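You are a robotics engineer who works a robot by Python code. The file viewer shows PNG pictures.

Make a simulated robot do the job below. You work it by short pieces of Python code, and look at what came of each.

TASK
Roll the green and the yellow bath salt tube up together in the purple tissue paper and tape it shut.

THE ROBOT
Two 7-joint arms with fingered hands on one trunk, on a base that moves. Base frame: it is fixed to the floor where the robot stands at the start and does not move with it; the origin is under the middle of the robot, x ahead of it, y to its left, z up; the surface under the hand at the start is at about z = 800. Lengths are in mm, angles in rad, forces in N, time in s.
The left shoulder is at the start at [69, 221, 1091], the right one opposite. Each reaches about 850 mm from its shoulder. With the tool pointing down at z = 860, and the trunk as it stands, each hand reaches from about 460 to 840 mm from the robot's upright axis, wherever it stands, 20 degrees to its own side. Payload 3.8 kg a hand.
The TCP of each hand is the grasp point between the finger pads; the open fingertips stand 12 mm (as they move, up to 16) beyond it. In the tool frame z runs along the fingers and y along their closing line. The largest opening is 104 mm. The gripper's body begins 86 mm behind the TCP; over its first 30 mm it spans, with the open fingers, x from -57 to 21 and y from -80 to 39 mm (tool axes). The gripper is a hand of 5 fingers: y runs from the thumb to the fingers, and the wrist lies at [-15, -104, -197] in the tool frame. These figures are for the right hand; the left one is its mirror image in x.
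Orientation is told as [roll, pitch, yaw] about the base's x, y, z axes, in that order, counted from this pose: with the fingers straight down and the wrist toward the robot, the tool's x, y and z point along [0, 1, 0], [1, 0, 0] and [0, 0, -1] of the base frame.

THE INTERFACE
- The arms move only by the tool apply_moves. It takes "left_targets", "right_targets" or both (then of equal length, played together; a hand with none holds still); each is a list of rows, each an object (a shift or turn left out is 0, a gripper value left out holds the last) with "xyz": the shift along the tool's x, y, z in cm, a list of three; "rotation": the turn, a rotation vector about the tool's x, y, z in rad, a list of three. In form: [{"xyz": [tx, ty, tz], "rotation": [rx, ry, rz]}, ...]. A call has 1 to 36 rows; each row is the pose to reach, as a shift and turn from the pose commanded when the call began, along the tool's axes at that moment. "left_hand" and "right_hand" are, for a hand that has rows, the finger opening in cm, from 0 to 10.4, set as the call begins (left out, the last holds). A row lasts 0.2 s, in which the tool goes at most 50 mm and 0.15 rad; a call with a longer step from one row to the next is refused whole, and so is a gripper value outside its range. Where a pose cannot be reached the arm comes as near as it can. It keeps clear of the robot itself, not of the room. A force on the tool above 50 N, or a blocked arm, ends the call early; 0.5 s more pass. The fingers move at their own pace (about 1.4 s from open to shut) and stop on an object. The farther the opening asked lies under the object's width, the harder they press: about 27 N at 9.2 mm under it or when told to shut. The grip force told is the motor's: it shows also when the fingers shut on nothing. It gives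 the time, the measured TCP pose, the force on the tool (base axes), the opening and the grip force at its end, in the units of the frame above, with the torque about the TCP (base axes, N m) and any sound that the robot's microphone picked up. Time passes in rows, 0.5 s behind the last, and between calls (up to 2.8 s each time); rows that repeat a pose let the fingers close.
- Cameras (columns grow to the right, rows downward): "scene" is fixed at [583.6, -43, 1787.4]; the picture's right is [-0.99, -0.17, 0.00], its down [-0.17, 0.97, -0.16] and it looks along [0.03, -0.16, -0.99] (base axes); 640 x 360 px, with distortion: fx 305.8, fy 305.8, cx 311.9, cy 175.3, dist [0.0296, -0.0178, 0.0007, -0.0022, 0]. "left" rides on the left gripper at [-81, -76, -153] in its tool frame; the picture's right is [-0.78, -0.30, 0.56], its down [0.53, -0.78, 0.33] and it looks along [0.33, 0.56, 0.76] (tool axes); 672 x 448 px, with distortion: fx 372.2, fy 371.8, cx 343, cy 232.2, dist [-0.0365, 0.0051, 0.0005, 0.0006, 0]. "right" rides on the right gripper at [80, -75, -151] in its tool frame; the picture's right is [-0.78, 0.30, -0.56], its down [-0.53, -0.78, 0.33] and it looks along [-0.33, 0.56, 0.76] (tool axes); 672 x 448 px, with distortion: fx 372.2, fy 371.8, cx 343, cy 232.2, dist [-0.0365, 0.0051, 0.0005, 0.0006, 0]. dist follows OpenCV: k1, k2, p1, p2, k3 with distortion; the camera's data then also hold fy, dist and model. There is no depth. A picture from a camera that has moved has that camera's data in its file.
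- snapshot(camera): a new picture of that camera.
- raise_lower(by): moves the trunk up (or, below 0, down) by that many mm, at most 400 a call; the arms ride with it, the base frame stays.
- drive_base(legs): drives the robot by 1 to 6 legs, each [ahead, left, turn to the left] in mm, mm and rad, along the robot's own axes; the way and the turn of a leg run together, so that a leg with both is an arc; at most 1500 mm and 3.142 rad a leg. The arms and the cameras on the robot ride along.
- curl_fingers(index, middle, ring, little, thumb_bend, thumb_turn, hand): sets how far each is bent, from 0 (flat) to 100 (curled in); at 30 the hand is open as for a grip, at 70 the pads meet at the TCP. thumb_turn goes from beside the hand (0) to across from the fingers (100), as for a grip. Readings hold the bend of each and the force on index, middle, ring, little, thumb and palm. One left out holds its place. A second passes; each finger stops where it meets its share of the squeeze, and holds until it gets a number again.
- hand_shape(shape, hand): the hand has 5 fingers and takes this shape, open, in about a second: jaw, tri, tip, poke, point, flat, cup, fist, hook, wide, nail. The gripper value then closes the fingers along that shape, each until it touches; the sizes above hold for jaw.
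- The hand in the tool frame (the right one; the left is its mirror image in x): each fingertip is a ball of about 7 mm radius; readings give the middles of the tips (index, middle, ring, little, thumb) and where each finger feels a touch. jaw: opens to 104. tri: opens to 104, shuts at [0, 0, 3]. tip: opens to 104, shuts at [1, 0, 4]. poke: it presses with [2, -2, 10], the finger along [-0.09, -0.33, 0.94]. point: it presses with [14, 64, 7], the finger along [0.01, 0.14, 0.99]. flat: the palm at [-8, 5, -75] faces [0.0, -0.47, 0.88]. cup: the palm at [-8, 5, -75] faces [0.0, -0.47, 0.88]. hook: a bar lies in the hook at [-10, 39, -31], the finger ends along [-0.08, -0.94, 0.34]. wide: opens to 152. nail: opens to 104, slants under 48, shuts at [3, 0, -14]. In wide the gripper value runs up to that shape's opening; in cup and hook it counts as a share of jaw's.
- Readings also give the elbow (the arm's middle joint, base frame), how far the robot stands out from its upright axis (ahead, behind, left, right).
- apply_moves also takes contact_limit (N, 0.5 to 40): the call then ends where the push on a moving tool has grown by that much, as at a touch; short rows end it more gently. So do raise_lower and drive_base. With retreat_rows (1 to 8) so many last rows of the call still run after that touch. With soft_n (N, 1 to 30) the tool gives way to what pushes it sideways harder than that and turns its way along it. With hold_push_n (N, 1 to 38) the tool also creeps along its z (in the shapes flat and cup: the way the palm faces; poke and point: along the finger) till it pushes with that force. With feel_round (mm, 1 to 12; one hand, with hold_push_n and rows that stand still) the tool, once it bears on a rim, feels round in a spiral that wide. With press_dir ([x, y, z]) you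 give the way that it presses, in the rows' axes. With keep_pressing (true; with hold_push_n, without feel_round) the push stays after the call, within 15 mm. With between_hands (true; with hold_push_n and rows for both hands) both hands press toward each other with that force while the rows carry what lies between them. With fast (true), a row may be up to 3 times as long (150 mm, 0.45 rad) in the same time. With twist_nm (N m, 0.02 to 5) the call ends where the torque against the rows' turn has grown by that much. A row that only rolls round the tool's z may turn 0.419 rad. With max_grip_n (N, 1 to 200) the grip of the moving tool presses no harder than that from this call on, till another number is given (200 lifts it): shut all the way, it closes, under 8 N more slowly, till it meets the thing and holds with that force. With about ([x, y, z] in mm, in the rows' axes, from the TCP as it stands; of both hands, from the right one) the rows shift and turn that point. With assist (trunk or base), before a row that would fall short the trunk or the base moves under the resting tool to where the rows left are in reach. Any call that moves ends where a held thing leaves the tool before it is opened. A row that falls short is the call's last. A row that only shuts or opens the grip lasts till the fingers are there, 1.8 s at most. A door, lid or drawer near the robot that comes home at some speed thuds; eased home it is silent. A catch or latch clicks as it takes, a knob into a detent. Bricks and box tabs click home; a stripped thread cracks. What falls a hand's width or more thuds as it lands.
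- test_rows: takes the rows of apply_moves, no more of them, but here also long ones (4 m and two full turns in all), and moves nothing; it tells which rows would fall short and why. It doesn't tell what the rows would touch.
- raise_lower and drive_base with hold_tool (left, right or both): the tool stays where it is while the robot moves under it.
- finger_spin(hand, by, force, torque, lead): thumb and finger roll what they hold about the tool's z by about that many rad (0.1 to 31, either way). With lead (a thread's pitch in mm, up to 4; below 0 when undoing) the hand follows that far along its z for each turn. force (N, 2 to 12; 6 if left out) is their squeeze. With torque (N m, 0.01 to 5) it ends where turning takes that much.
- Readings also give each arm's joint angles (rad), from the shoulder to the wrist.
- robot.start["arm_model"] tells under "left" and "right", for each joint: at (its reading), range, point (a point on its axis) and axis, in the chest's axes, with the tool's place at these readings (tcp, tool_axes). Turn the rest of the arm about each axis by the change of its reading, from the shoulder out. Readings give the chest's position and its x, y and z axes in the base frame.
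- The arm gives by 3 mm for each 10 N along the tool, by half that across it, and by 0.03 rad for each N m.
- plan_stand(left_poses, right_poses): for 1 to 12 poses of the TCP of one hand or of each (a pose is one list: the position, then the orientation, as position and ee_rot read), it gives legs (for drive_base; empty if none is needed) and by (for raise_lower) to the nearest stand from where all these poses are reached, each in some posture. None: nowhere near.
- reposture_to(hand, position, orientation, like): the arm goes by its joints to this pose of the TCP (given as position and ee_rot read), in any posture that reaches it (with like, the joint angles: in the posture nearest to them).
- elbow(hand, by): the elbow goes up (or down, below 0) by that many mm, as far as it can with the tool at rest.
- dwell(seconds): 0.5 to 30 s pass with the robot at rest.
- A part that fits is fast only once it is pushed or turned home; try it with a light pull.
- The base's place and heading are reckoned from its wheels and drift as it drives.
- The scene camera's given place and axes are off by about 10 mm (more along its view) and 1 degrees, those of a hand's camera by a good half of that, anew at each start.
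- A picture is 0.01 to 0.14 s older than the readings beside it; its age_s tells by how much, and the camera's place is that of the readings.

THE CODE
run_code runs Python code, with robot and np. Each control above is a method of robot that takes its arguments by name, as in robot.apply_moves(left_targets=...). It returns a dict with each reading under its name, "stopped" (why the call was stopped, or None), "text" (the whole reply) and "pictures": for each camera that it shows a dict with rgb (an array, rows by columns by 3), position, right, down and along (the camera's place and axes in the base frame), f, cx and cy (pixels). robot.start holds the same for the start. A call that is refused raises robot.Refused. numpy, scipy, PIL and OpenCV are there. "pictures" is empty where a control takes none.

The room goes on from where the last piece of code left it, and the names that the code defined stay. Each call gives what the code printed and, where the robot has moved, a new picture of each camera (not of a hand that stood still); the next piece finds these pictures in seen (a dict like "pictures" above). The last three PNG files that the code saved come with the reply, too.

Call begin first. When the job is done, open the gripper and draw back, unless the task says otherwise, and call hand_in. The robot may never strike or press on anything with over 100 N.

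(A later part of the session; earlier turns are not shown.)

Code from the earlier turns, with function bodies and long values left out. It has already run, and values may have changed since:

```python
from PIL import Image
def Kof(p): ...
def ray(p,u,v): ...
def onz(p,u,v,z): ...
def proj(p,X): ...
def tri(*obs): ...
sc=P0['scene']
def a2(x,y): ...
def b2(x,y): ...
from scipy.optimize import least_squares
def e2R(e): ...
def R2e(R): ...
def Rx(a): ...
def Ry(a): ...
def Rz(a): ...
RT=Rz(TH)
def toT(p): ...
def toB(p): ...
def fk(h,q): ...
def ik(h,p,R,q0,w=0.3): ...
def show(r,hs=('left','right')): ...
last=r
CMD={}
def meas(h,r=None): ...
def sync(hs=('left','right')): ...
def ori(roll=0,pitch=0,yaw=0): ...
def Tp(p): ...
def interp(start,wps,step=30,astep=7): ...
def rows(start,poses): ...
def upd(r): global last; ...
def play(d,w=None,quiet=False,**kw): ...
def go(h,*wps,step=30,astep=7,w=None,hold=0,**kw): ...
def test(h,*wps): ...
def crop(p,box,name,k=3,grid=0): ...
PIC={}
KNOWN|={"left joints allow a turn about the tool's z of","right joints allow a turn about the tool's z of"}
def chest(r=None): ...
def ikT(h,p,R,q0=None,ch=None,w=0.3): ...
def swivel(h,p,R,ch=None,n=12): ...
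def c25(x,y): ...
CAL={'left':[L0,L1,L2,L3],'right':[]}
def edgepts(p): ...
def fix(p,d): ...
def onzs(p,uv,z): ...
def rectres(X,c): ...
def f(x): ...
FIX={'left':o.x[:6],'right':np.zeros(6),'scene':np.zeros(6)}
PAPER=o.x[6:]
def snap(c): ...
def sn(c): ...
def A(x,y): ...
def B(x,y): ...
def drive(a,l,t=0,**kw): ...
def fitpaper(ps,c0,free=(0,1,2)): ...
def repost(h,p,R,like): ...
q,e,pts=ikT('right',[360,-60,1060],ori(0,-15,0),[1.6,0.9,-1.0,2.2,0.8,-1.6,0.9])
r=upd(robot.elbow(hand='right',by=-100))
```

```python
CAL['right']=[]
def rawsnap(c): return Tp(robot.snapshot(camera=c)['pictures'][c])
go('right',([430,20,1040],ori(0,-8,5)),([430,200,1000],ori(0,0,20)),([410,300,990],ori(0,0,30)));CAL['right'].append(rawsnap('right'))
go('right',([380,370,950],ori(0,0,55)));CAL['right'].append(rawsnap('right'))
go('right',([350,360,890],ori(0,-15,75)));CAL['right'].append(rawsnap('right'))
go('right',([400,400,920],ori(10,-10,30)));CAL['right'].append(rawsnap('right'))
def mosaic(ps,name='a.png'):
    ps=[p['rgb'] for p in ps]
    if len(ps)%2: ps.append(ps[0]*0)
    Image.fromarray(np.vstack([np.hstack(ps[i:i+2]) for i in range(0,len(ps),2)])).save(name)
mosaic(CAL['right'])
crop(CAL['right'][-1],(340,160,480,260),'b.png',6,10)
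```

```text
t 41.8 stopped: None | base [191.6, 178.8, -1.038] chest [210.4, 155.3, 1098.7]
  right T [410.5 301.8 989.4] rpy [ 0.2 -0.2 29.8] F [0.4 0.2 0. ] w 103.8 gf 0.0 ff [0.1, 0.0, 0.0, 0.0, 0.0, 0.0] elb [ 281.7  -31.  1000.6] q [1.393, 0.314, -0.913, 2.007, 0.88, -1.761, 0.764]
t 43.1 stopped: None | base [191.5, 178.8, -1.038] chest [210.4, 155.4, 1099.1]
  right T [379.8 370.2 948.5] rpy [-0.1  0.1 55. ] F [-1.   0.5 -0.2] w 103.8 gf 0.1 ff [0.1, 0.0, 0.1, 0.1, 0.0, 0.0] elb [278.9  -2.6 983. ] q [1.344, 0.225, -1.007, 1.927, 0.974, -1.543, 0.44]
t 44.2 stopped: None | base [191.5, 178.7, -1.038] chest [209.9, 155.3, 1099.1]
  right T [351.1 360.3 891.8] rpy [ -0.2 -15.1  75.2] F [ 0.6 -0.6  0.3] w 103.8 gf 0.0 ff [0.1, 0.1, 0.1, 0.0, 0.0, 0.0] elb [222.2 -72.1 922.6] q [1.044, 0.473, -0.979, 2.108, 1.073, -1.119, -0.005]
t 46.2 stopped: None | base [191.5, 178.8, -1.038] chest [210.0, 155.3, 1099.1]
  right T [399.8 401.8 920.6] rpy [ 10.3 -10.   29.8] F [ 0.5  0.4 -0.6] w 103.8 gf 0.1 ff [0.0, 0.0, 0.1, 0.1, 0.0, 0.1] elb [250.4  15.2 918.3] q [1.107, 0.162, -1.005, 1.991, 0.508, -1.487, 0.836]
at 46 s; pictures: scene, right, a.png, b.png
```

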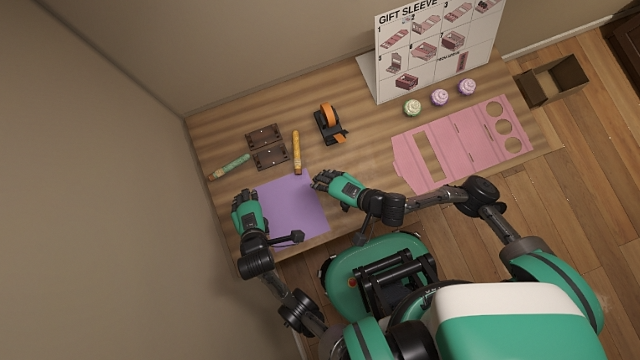

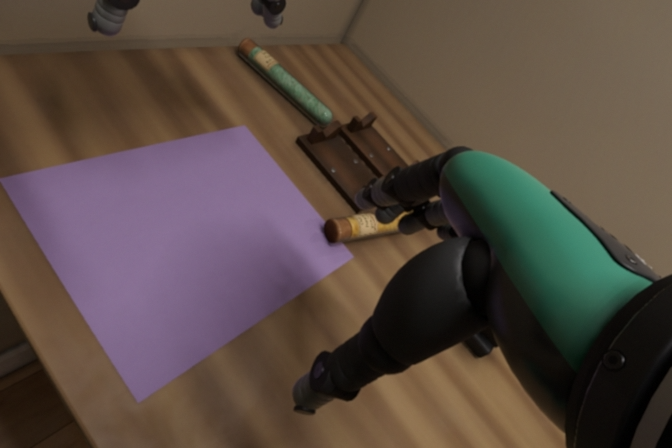

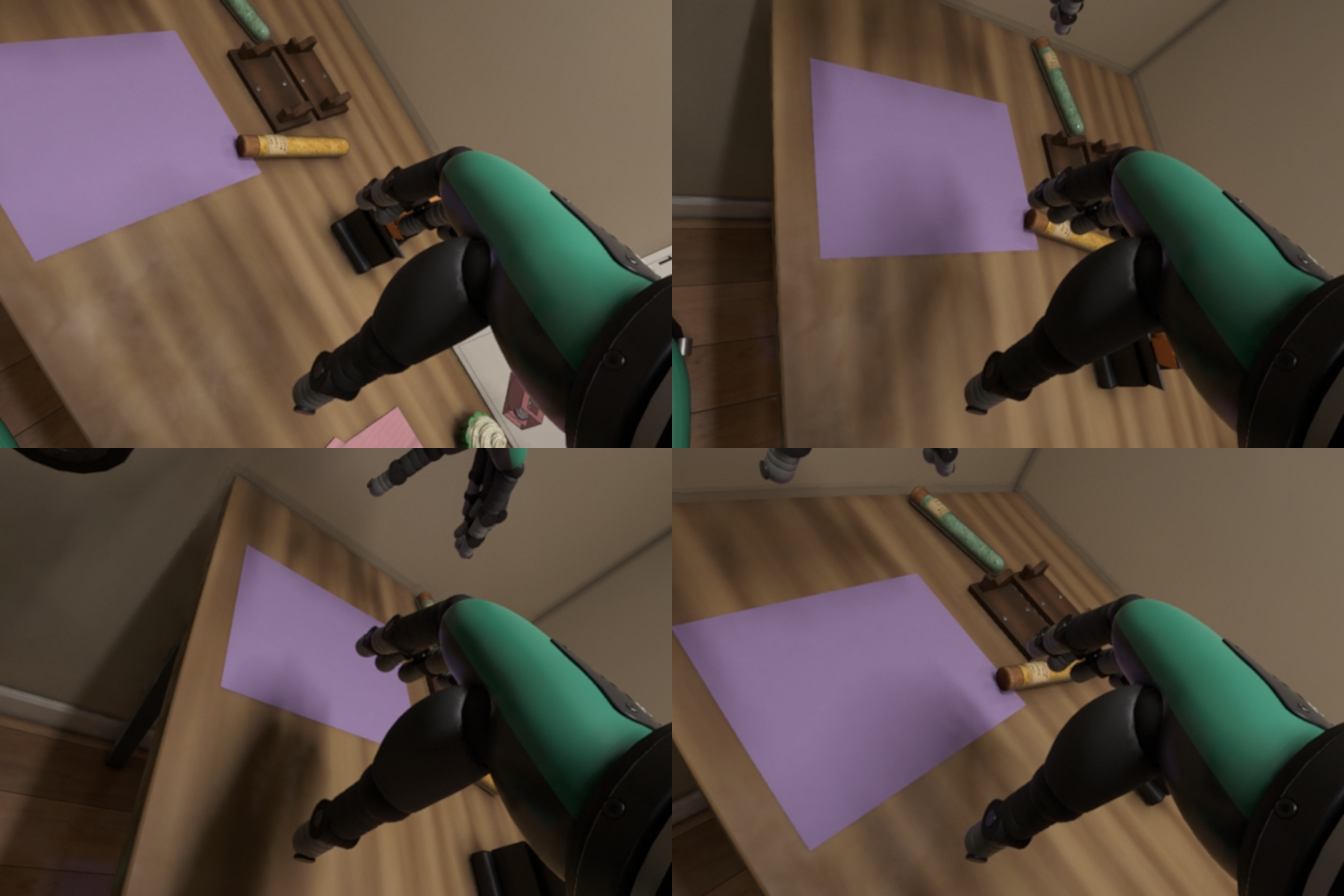

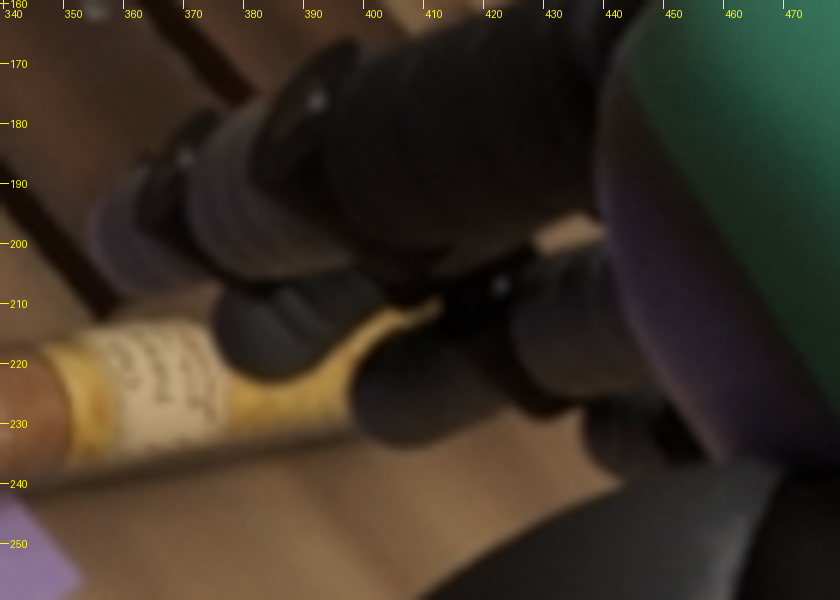

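```python
EPR=[edgepts(p) for p in CAL['right']];print([len(e) for e in EPR])
tipuvR=np.array([(364.5,198.5),(384.7,213.3),(407.5,224.2)])
tipsR=np.array([[5.9,58.4,2.9],[-11.0,59.1,4.2],[-27.7,59.0,0.6]])
pR,RR=meas('right');pp=CAL['right'][-1]
def f(x):
    res=[rectres(onzs(fix(p,x[:6]),e,800.4),np.r_[x[6:9],PAPER[3:]]) for p,e in zip(CAL['right'],EPR)]
    res.append(2*(proj(fix(pp,x[:6]),tipsR@RR.T+pR)-tipuvR).ravel())
    res.append(x[:6]/3)
    return np.concatenate(res)
o=least_squares(f,[0,0,0,0,0,0,418,523,0],loss='soft_l1',f_scale=0.7)
print(o.x,np.median(np.abs(o.fun)),o.fun[-12:-6]/2)
FIX['right']=o.x[:6]
for p in CAL['right']: fitpaper([fix(p,FIX['right'])],PAPER)
S=Tp(sc);e=edgepts(S)
pts3=np.array([[573.3,578,800],[573.5,466,800],[278,745,800]])
def f(x):
    q=fix(S,x)
    return np.r_[rectres(onzs(q,e,800.4),PAPER),(onz(q,*a2(1100,785),800)[0]-278)*2,(onz(q,*a2(343,1085),800)[0]-278)*2,x/5]
o=least_squares(f,np.zeros(6),loss='soft_l1');print(o.x,np.median(np.abs(o.fun)));FIX['scene']=o.x
PIC['Rt1']=fix(CAL['right'][0],FIX['right'])
```

```text
[92, 107, 59, 116]
[ -2.8   2.1 -16.8  -4.3   0.1  -2.4 416.  521.7  -0.3] 0.5392104694710227 [ 0.5 -1.7 -1.1 -1.7 -1.7 -0.3]
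paper [416.5 522.1  -0.4 218.9 190.2] res 0.28 92
paper [415.8 522.5  -0.1 218.9 190.2] res 0.45 107
paper [415.3 520.8  -0.1 218.9 190.2] res 0.86 59
paper [416.2 520.7  -0.6 218.9 190.2] res 0.18 116
[  0.4  -1.7 -10.9   0.4  -0.4   1. ] 0.39706750101051824
at 46 s; pictures: none, as the robot has not moved
```

```python
from PIL import ImageDraw
def overlay(p,box,name,k=3,pts=[],lines=[],tubes=[],grid=20):
    crop(p,box,name,k,grid);im=Image.open(name);d=ImageDraw.Draw(im)
    def T(X): return [((u+.5-box[0])*k,(v+.5-box[1])*k) for u,v in proj(p,X)]
    for X in pts:
        (x,y),=T(X);d.ellipse([x-3,y-3,x+3,y+3],outline='red')
    for l in lines: d.line(T(l),fill='cyan')
    for a,b,rad in tubes:
        a=np.array(a,float);b=np.array(b,float);ax=(b-a)/np.linalg.norm(b-a)
        n=np.cross(ax,a-p['position']);n/=np.linalg.norm(n);m=np.cross(ax,n)
        for sg in (1,-1): d.line(T([a+sg*rad*n,b+sg*rad*n]),fill='red')
        for c in (a,b): d.line(T([c+rad*(n*np.cos(t)+m*np.sin(t)) for t in np.linspace(0,6.29,25)]),fill='red')
    im.save(name)
def gol(*wps,lim=625,step=30,astep=7,n=5,**kw):
    ps=interp(CMD['left'],wps,step,astep)
    for i in range(0,len(ps),n):
        q=last['left_joint angles']
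        for p,R in ps[i:i+n]:
            q,e,pts=ikT('left',p,R,q)
        if pts[3][1]>lim or toT(last['left_elbow'])[1]>lim:
            rr=upd(robot.elbow(hand='left',by=-50));print('elbow tucked',toT(rr['left_elbow']))
        r=play({'left':ps[i:i+n]},quiet=True,**kw)
        if r['stopped']: break
    show(r,['left']);return r
go('right',([400,250,980],ori(0,0,20)),([420,170,980],ori(0,0,10)))
ya=np.array([514.5,459.7,812.5]);yd=np.array([np.cos(np.radians(-17.3)),np.sin(np.radians(-17.3)),0])
G=ya+yd*36
test('left',([500,520,930],ori(0,0,-50)),([G[0],G[1],900],ori(0,0,-107.3)),([G[0],G[1],813],ori(0,0,-107.3)))
gol(([500,520,930],ori(0,0,-50)),([G[0],G[1],880],ori(0,0,-107.3)))
pl=snap('left')
overlay(pl,(200,100,672,448),'a.png',2.5,tubes=[(ya,ya+yd*138,12.5)])
```

```text
t 48.5 stopped: None | base [191.6, 178.8, -1.038] chest [210.7, 156.9, 1098.8]
  right T [420.6 171.1 979.2] rpy [-0.1  0.1 10. ] F [-0.7 -0.  -0.6] w 103.8 gf 0.0 ff [0.0, 0.0, 0.1, 0.0, 0.0, 0.0] elb [ 236.2 -127.6 1000.7] q [1.318, 0.668, -0.819, 2.197, 0.908, -1.815, 0.941]
every row is in reach
left fingertips at the last pose, as now bent (base frame): [[611.0, -247.0, 809.0], [614.0, -263.0, 808.0], [617.0, -280.0, 812.0], [623.0, -294.0, 831.0], [726.0, -225.0, 810.0]]
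elbow tucked [177.6 592.6 875.2]
elbow tucked [224.3 577.8 904.8]
t 55.5 stopped: None | base [191.5, 178.7, -1.038] chest [210.1, 156.2, 1098.8]
  left T [548.9 448.6 879.3] rpy [   0.1   -0.1 -107.2] F [ 0.2 -0.5  0.1] w 103.7 gf 0.1 ff [0.0, 0.1, 0.0, 0.0, 0.1, 0.1] elb [272.8 573.9 992.4] q [1.319, 0.38, -0.49, 0.93, 1.332, -1.925, -1.485]
at 55 s; pictures: scene, right, left, a.png
```

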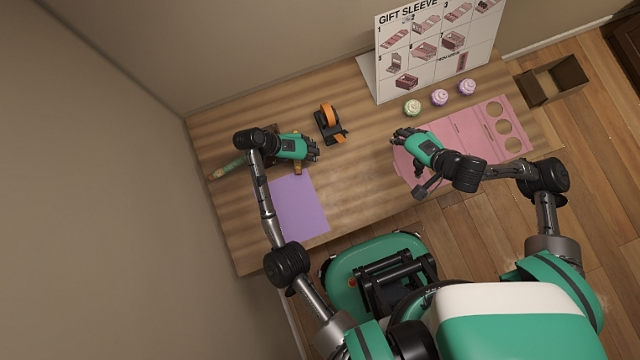

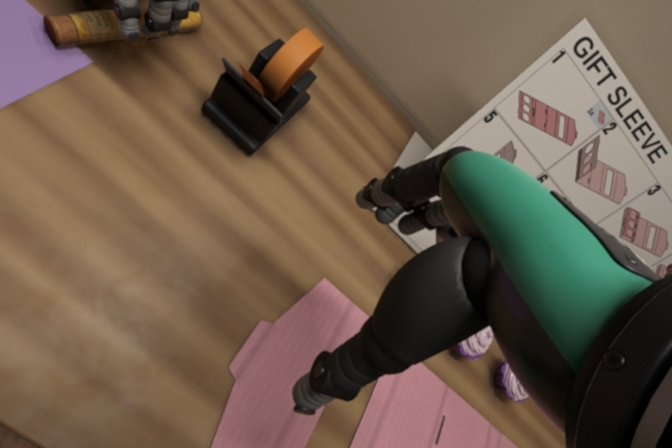

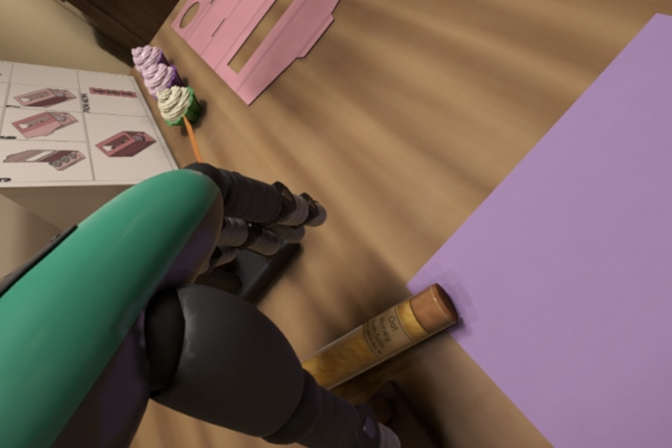

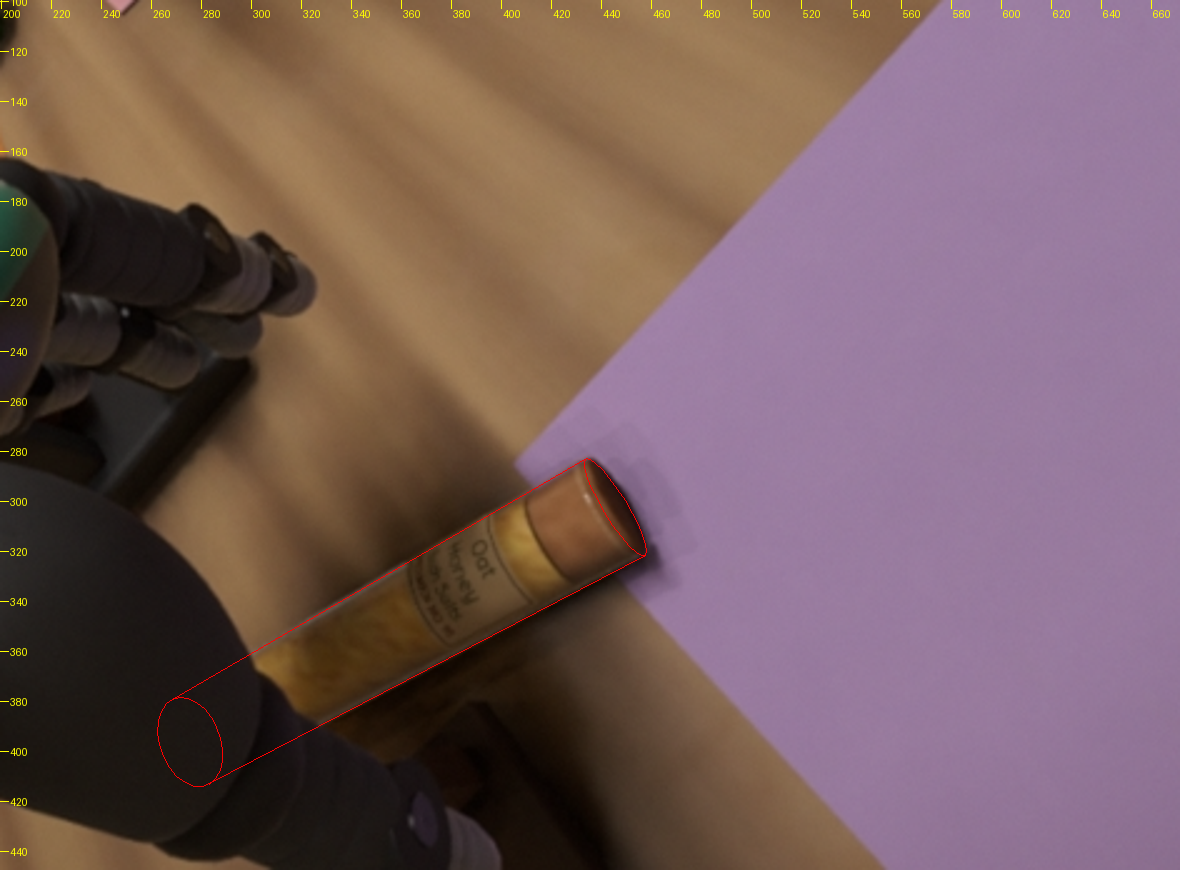

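```python
def tips(h):
    p,R=meas(h);return np.array(last[h+'_fingertips'])@R.T+p
def grip(h,w,n=3,**kw): return play({h:[CMD[h]]*n},{h:w},**kw)
grip('left',42);print(last['left_fingertips'])
r=go('left',([G[0],G[1],840],None))
r=go('left',([G[0],G[1],818],None),step=5,contact_limit=3);print(tips('left'))
```

```text
TXT ['left_mean force: [0.11, 0.14, 0.16]', 'right_mean force: [-0.06, 0.04, -0.05]']
t 57.4 stopped: None | base [191.5, 178.8, -1.038] chest [210.2, 156.3, 1098.8]
  left T [548.9 448.8 879.4] rpy [   0.1   -0.1 -107.2] F [0.6 0.2 0.3] w 41.2 gf 0.0 ff [0.1, 0.1, 0.0, 0.0, 0.0, 0.0] elb [276.1 574.  989. ] q [1.318, 0.382, -0.489, 0.934, 1.332, -1.923, -1.484]
[[-5.9, 28.8, 4.6], [11.1, 27.9, 3.9], [26.5, 28.6, 0.1], [42.7, 30.9, -11.2], [0.4, -29.3, 2.6]]
t 58.2 stopped: None | base [191.5, 178.7, -1.038] chest [210.2, 156.2, 1098.8]
  left T [548.8 449.9 839.4] rpy [   0.1   -0.2 -107.2] F [-0.3 -0.2 -0.4] w 41.4 gf 0.1 ff [0.0, 0.0, 0.0, 0.1, 0.0, 0.0] elb [269.  570.8 977.5] q [1.265, 0.377, -0.499, 0.906, 1.309, -1.868, -1.543]
t 59.6 stopped: None | base [191.5, 178.7, -1.038] chest [210.2, 156.2, 1098.8]
  left T [548.8 450.3 817.6] rpy [   0.1   -0.1 -107.2] F [ 0.4  0.1 -0.7] w 41.4 gf 0.0 ff [0.0, 0.0, 0.0, 0.1, 0.1, 0.0] elb [267.8 571.  970.8] q [1.237, 0.374, -0.504, 0.888, 1.297, -1.834, -1.576]
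[[534.7 424.5 813. ]
 [551.2 420.3 813.8]
 [565.7 415.1 817.6]
 [580.5 408.2 828.9]
 [557.8 478.1 814.9]]
at 60 s; pictures: scene, left
```

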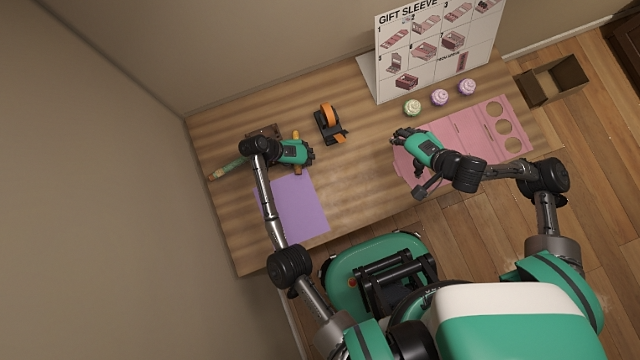

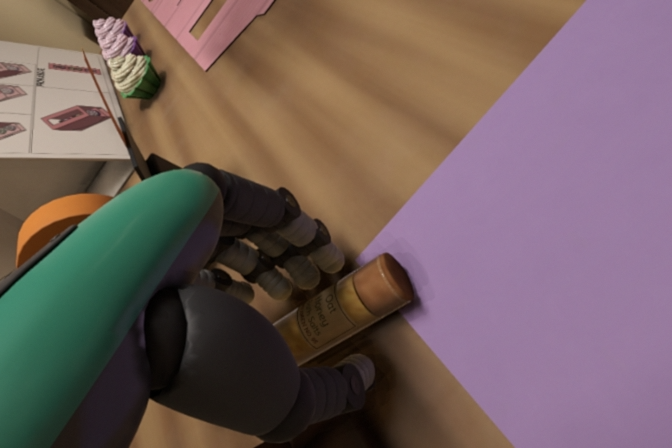

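```python
KNOWN|={'left_mean force','right_mean force'}
go('left',([G[0],G[1]-1,813.5],None),step=3,contact_limit=3)
r=grip('left',10,n=6,max_grip_n=14);print(tips('left'));print([l for l in r['text'].split('\n') if 'touch' in l])
go('left',([G[0],G[1]-1,830],None),step=5,hold=3)
print(last.get('left_mean force'))
```

```text
t 60.5 stopped: None | base [191.5, 178.8, -1.038] chest [210.2, 156.3, 1098.8]
  left T [549.5 448.5 813.1] rpy [   0.1   -0.1 -107.2] F [ 0.1 -0.6 -0.4] w 41.4 gf 0.1 ff [0.1, 0.1, 0.1, 0.0, 0.0, 0.1] elb [267.8 573.  968. ] q [1.232, 0.37, -0.508, 0.88, 1.293, -1.827, -1.585]
TXT ['left_touch: [[-6.2, 12.7, 2.2], [10.9, 12.0, 0.8], [27.6, 10.0, 0.4], -, [-1.2, -12.6, 0.5]]']
t 62.5 stopped: None | base [191.5, 178.8, -1.038] chest [210.2, 156.3, 1098.8]
  left T [549.5 448.6 812.9] rpy [   0.1   -0.1 -107.2] F [ 0.7 -0.5  0.1] w 19.0 gf 13.8 ff [6.7, 3.1, 1.6, 0.0, 11.4, 0.0] elb [267.8 573.  968. ] q [1.232, 0.37, -0.508, 0.88, 1.293, -1.827, -1.585]
[[538.9 434.  808.9]
 [554.9 430.  808.9]
 [572.3 425.  813. ]
 [586.5 422.3 824.5]
 [553.3 464.1 809.9]]
['left_touch: [[-6.2, 12.7, 2.2], [10.9, 12.0, 0.8], [27.6, 10.0, 0.4], -, [-1.2, -12.6, 0.5]]']
TXT ['left_touch: [[-6.2, 12.5, 2.0], [11.4, 12.3, 0.9], [28.0, 10.3, 0.2], -, [1.4, -12.4, 1.0]]']
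t 64.0 stopped: None | base [191.5, 178.7, -1.038] chest [210.3, 156.8, 1098.6]
  left T [547.9 448.4 829.2] rpy [   0.1   -0.2 -107. ] F [-0.4 -0.2 -0.4] w 19.1 gf 14.0 ff [6.2, 3.1, 2.7, 0.0, 12.0, 0.0] elb [271.4 573.  976.7] q [1.262, 0.386, -0.538, 0.895, 1.335, -1.838, -1.553]
[-0.15, 0.04, -1.04]
at 64 s; pictures: scene, left
```

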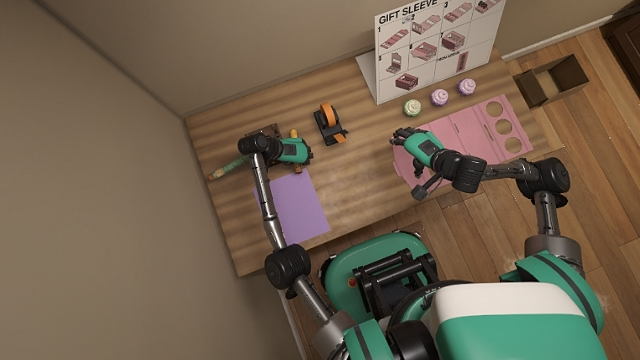

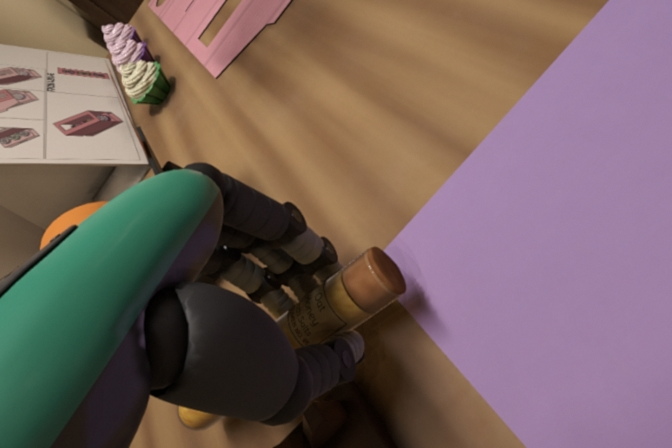

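```python
KNOWN|={'left_touch','right_touch'}
yn=np.array([-yd[1],yd[0],0])
G2=G-24*yn
go('left',([G[0],G[1]-1,820],None),([G2[0],G2[1],820],None),step=4)
go('left',([G2[0],G2[1],813.5],None),step=2,contact_limit=4)
grip('left',44,n=4)
go('left',([G2[0],G2[1],850],None),step=15)
pl=snap('left')
ya2=ya-24*yn
overlay(pl,(150,100,672,448),'a.png',2.3,tubes=[(ya2,ya2+yd*138,12.5)])
```

```text
t 66.1 stopped: None | base [191.5, 178.8, -1.038] chest [210.2, 156.8, 1098.6]
  left T [543.1 427.  819. ] rpy [   0.1   -0.1 -107.2] F [ 1.   0.2 -0.7] w 19.1 gf 13.8 ff [6.2, 3.1, 2.8, 0.0, 11.8, 0.1] elb [263.5 569.6 960.6] q [1.215, 0.37, -0.539, 0.962, 1.328, -1.81, -1.508]
t 67.3 stopped: None | base [191.5, 178.7, -1.038] chest [210.2, 156.7, 1098.6]
  left T [542.1 427.  812.4] rpy [   0.1   -0.1 -107.2] F [ 0.7  0.5 -1.3] w 18.5 gf 13.3 ff [5.8, 2.3, 2.8, 0.0, 11.0, 0.0] elb [263.1 570.5 962.1] q [1.208, 0.368, -0.541, 0.953, 1.325, -1.801, -1.517]
t 69.5 stopped: None | base [191.5, 178.8, -1.038] chest [210.2, 156.8, 1098.6]
  left T [542.  426.9 812.6] rpy [   0.1   -0.1 -107.2] F [ 0.4 -0.3  0.4] w 41.2 gf 0.2 ff [0.0, 0.1, 0.0, 0.0, 0.0, 0.1] elb [263.1 570.5 962.1] q [1.208, 0.368, -0.541, 0.955, 1.325, -1.801, -1.517]
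t 70.5 stopped: None | base [191.5, 178.8, -1.038] chest [210.1, 156.9, 1098.6]
  left T [542.1 427.1 849.9] rpy [   0.1   -0.1 -107.2] F [-0.3  0.2  0. ] w 41.2 gf 0.0 ff [0.0, 0.0, 0.0, 0.1, 0.0, 0.0] elb [265.6 573.3 974.6] q [1.25, 0.374, -0.522, 0.99, 1.34, -1.857, -1.461]
at 71 s; pictures: scene, left, a.png
```

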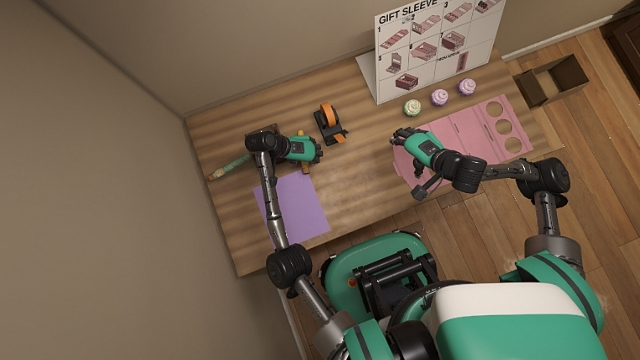

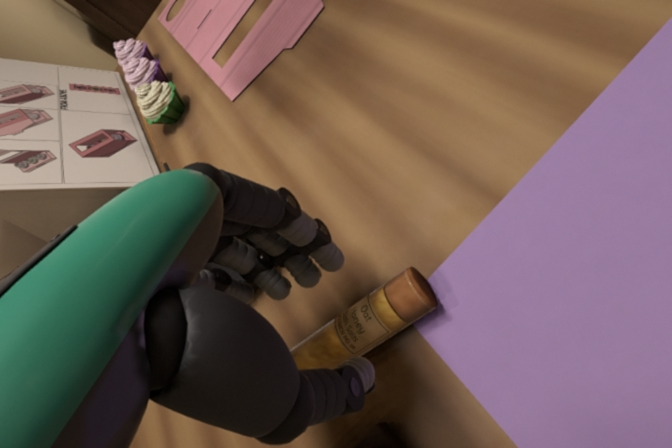

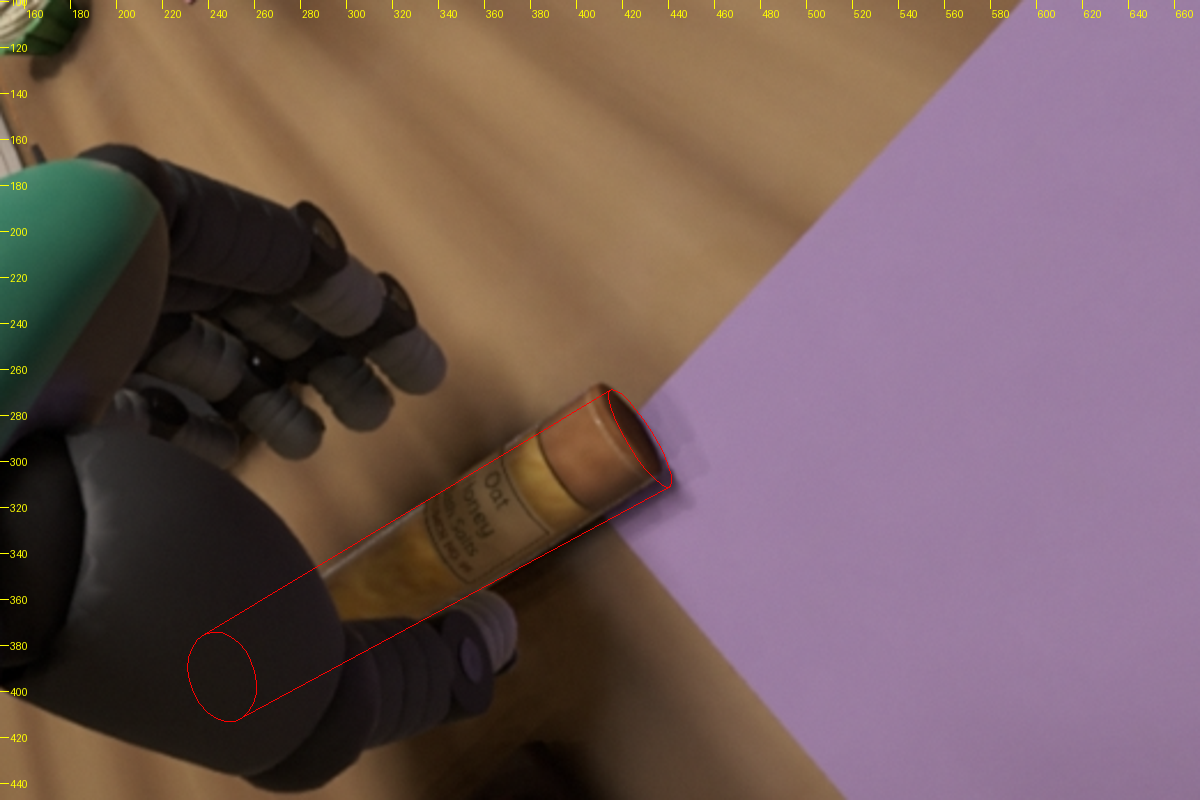

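```python
yd=np.array([np.cos(np.radians(-13.8)),np.sin(np.radians(-13.8)),0]);ya=np.array([508.5,434,812.5])
G=ya+yd*73
go('left',([G[0],G[1],850],ori(0,0,-103.8)),step=10,contact_limit=4)
go('left',([G[0],G[1],813.5],None),step=5,contact_limit=3)
r=grip('left',10,n=6,max_grip_n=16);print(last['left_touch'])
go('left',([G[0],G[1],835],None),step=5,hold=3)
print(last.get('left_mean force'),last['left_ft_torque'],last['left_touch'])
```

```text
t 72.5 stopped: None | base [191.5, 178.7, -1.038] chest [210.2, 156.7, 1098.6]
  left T [581.7 418.1 848.6] rpy [   0.1    0.1 -103.7] F [-0.1 -0.1  0.5] w 41.2 gf 0.1 ff [0.0, 0.0, 0.0, 0.1, 0.0, 0.0] elb [ 293.3  539.4 1014.6] q [1.412, 0.26, -0.559, 0.654, 1.279, -1.784, -1.557]
t 74.5 stopped: None | base [191.5, 178.8, -1.038] chest [210.2, 156.7, 1098.6]
  left T [578.5 416.3 814.6] rpy [   0.     0.  -103.8] F [-0.2 -1.4 -0.2] w 41.2 gf 0.0 ff [0.1, 0.0, 0.0, 0.0, 0.0, 0.0] elb [ 290.9  534.2 1003.2] q [1.368, 0.25, -0.564, 0.621, 1.264, -1.733, -1.607]
t 76.5 stopped: None | base [191.5, 178.8, -1.038] chest [210.3, 156.7, 1098.6]
  left T [580.2 417.1 813.9] rpy [  -0.    -0.1 -103.8] F [-0.6 -1.2 -0.2] w 17.5 gf 16.0 ff [8.6, 4.1, 1.8, 0.0, 14.4, 0.0] elb [288.4 536.3 997.7] q [1.37, 0.248, -0.564, 0.618, 1.264, -1.731, -1.611]
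[[-6.6, 12.4, 2.7], [10.0, 11.6, 2.7], [26.5, 10.5, 0.4], None, [-0.7, -12.6, 1.0]]
t 78.6 stopped: None | base [191.5, 178.8, -1.038] chest [210.3, 156.7, 1098.6]
  left T [579.2 417.3 834. ] rpy [  -0.    -0.1 -103.8] F [-0.5  0.1  0.3] w 4.4 gf 0.8 ff [0.3, 0.0, 0.3, 0.0, 0.5, 0.0] elb [ 290.7  538.9 1002.9] q [1.388, 0.257, -0.553, 0.653, 1.267, -1.765, -1.573]
[0.06, 0.38, -0.82] [-0.03, 0.0, -0.04] [[-7.2, 14.2, -25.7], None, None, None, [1.7, -12.3, -20.0]]
at 79 s; pictures: scene, left
```

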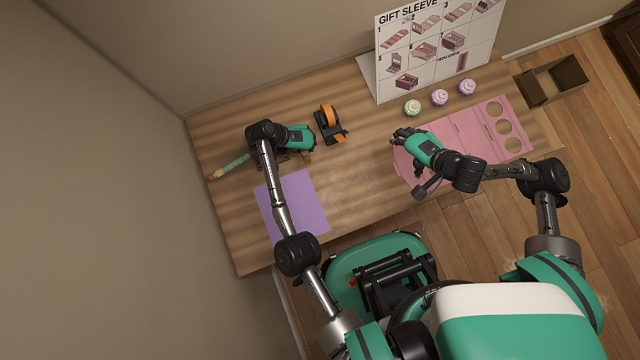

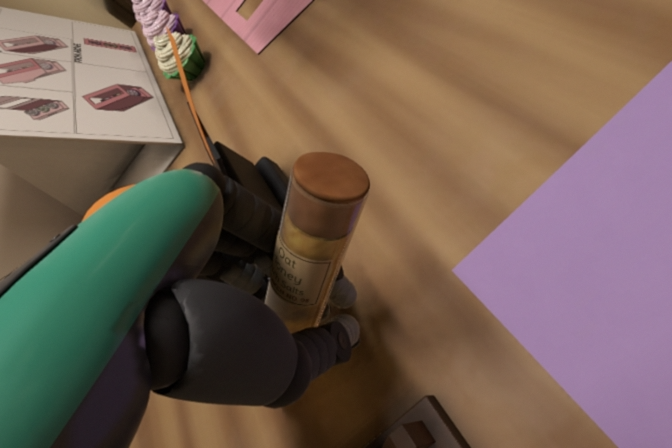

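```python
pl=sn('left')
o,d=ray(pl,331.5,177);print('cap',o+d*122)
go('right',([420,230,930],ori(0,-15,45)))
pr=snap('right');crop(pr,(100,0,400,250),'a.png',4,20)
print(tips('left'))
```

```text
cap [528.  415.1 893.8]
t 80.3 stopped: None | base [191.5, 178.7, -1.038] chest [210.2, 156.7, 1098.6]
  right T [421.3 231.5 927.8] rpy [  0.  -15.1  44.8] F [ 0.  -0.1 -0.5] w 103.8 gf 0.0 ff [0.0, 0.0, 0.0, 0.1, 0.0, 0.1] elb [ 187.3 -157.2  962.1] q [1.049, 0.792, -0.81, 2.253, 0.939, -1.168, 0.4]
[[570.5 410.9 829.5]
 [588.5 406.9 830.6]
 [603.6 397.7 833.4]
 [618.5 396.1 846.3]
 [582.  427.6 831.9]]
at 80 s; pictures: scene, right, a.png
```

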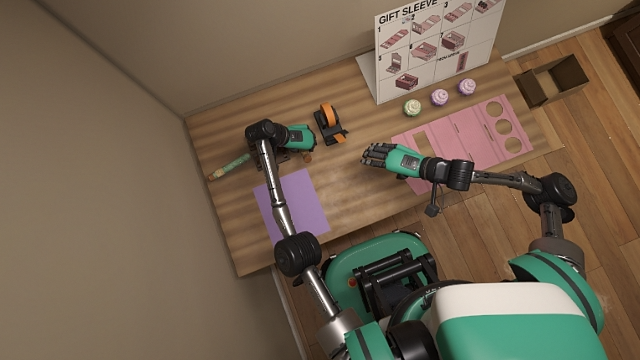

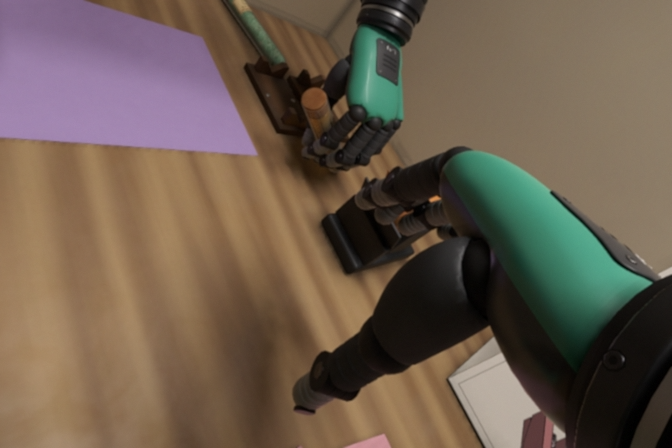

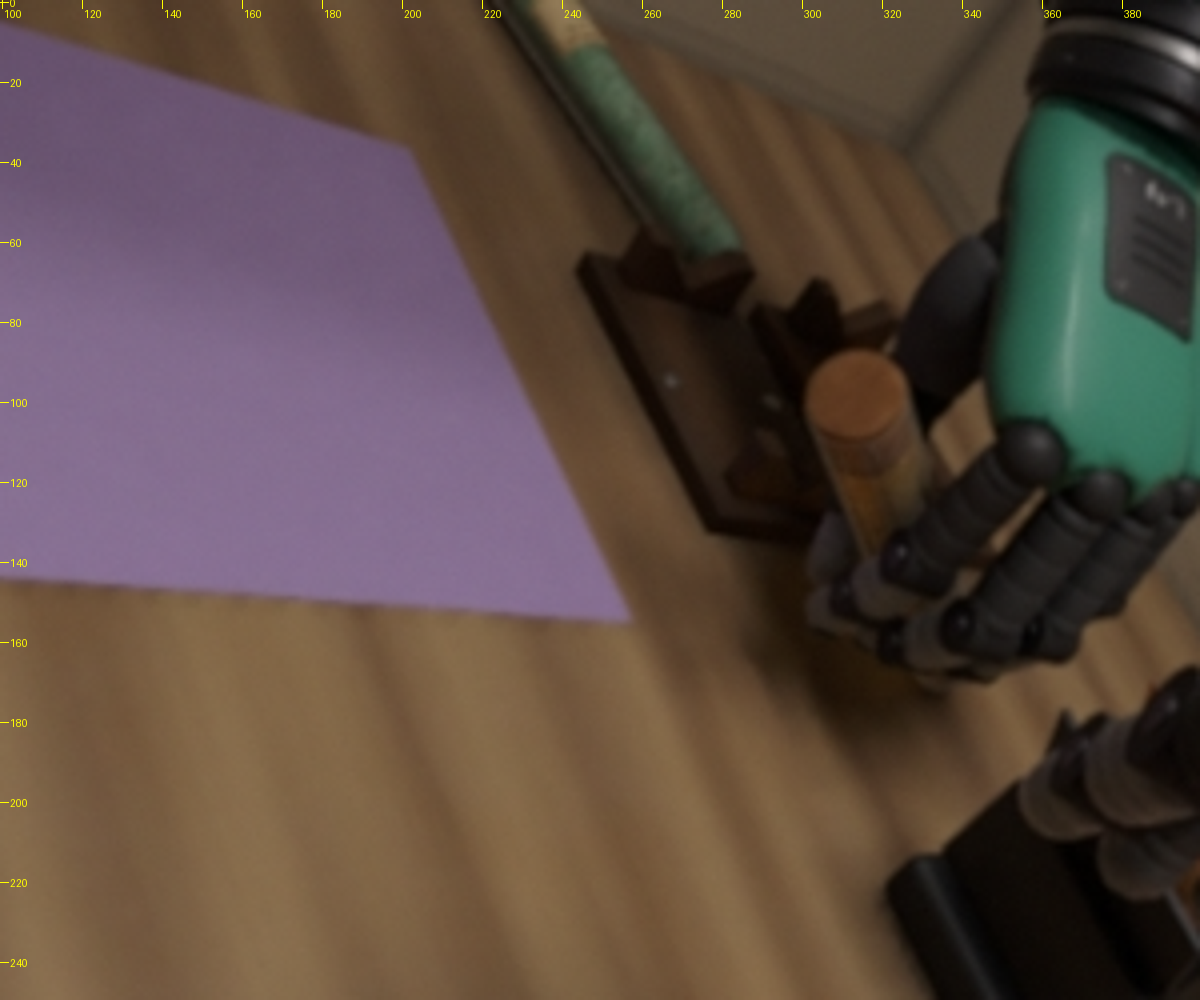

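```python
go('left',([G[0],G[1],812.5],None),step=3,contact_limit=3)
ps=[snap('left')]
for w in (13.5,17,20.5,24,28):
    grip('left',w,n=2,quiet=True);print(w,last['left_gripper_width'],last['left_finger forces'],last.get('left_touch'))
    ps.append(snap('left'))
mosaic(ps)
```

```text
t 82.4 stopped: None | base [191.5, 178.7, -1.038] chest [210.2, 157.0, 1098.6]
  left T [579.9 417.4 813.1] rpy [  -0.    -0.1 -103.8] F [0.3 0.7 1.1] w 6.6 gf 0.5 ff [1.5, 0.1, 0.0, 0.3, 0.8, 0.0] elb [ 289.9  533.3 1000.8] q [1.37, 0.244, -0.559, 0.613, 1.257, -1.731, -1.614]
13.5 12.7 [1.4, 0.1, 0.2, 0.1, 0.3, 0.1] [[-8.9, 10.8, 9.5], None, None, None, [0.6, -11.9, -7.3]]
17 18.1 [2.1, 0.2, 0.0, 0.1, 0.4, 0.0] [[-8.9, 14.0, 10.9], None, None, None, [-0.3, -12.1, -3.6]]
20.5 22.9 [0.5, 0.2, 0.0, 0.1, 0.7, 0.0] [[-10.3, 21.1, 11.1], None, None, None, [-3.2, -21.8, 11.0]]
24 22.9 [1.4, 0.0, 0.1, 0.0, 0.2, 0.0] [[-10.5, 18.6, 10.9], None, None, None, None]
28 29.0 [0.0, 0.1, 0.0, 0.1, 0.6, 0.0] [None, None, None, None, [-3.2, -24.1, 12.3]]
at 87 s; pictures: scene, left, a.png
```

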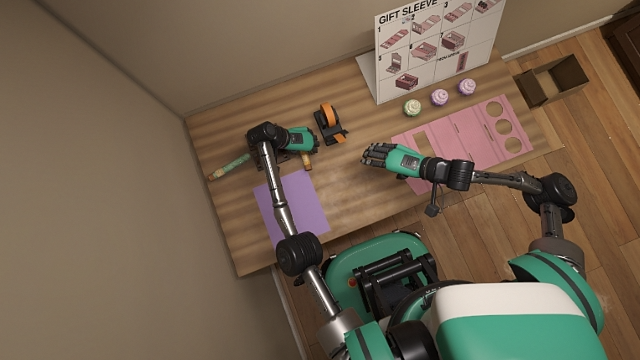

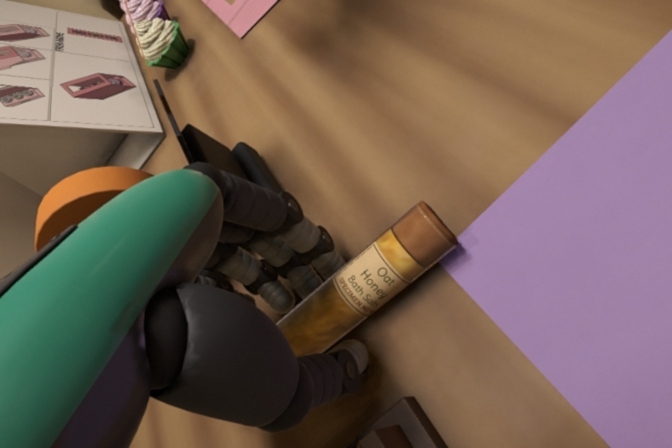

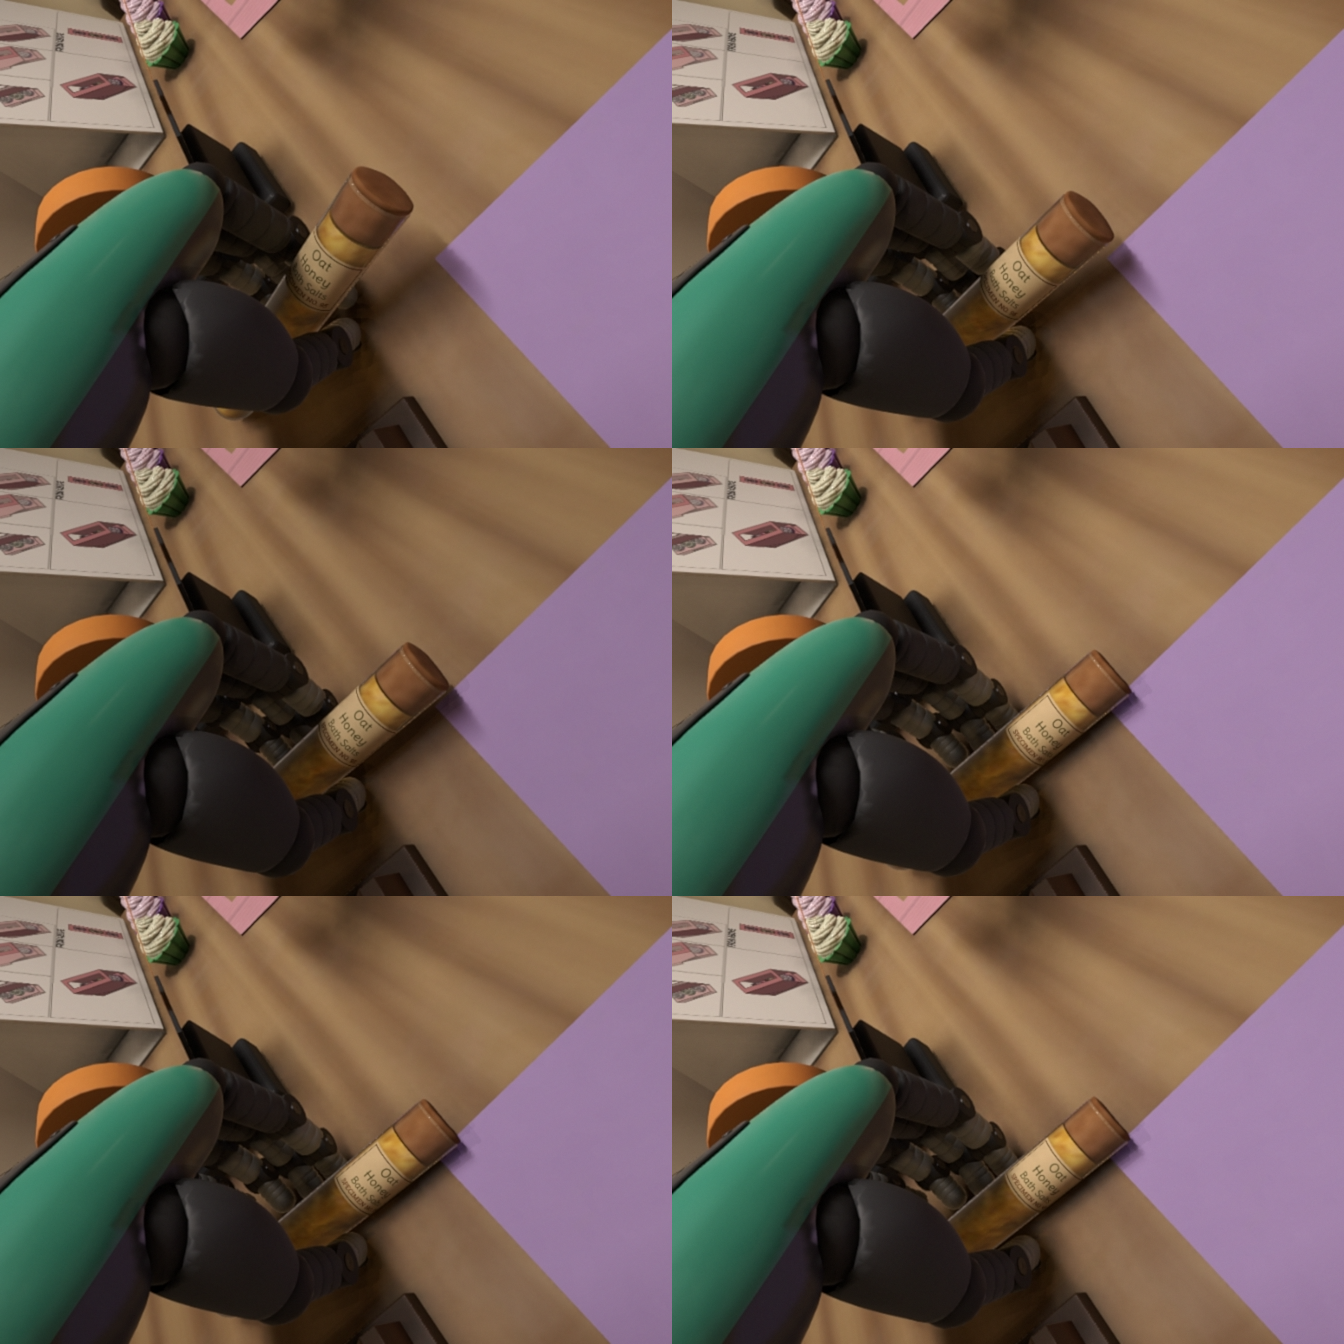

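```python
go('left',([G[0],G[1],816],None),w=42,hold=3)
go('left',([G[0],G[1],850],None),step=12)
pl=snap('left')
overlay(pl,(100,0,672,448),'a.png',2,tubes=[(ya,ya+yd*138,12.5)])
go('right',([400,230,960],ori(0,-15,25)))
pr=snap('right');crop(pr,(150,0,450,250),'b.png',4,20)
```

```text
t 88.3 stopped: None | base [191.5, 178.7, -1.038] chest [210.2, 156.8, 1098.6]
  left T [579.3 417.  816.2] rpy [  -0.    -0.1 -103.8] F [-0.6 -0.7  0.4] w 41.0 gf 0.0 ff [0.0, 0.1, 0.1, 0.0, 0.0, 0.0] elb [ 287.5  534.4 1000.7] q [1.372, 0.246, -0.557, 0.618, 1.257, -1.735, -1.609]
t 89.3 stopped: None | base [191.5, 178.7, -1.038] chest [210.1, 156.9, 1098.6]
  left T [579.  417.8 849.5] rpy [  -0.    -0.1 -103.8] F [ 0.8 -0.1 -0.5] w 41.0 gf 0.1 ff [0.0, 0.0, 0.0, 0.0, 0.0, 0.0] elb [ 291.4  537.2 1012. ] q [1.403, 0.258, -0.539, 0.667, 1.264, -1.789, -1.553]
t 90.4 stopped: None | base [191.5, 178.7, -1.038] chest [210.2, 155.2, 1097.0]
  right T [401.5 230.2 959.5] rpy [  0.3 -15.   25.1] F [-0.4  0.6 -0.1] w 103.8 gf 0.0 ff [0.0, 0.0, 0.0, 0.0, 0.0, 0.1] elb [ 211.8 -133.2  966.4] q [1.147, 0.689, -0.862, 2.393, 0.667, -1.527, 0.85]
at 90 s; pictures: scene, right, left, a.png, b.png
```

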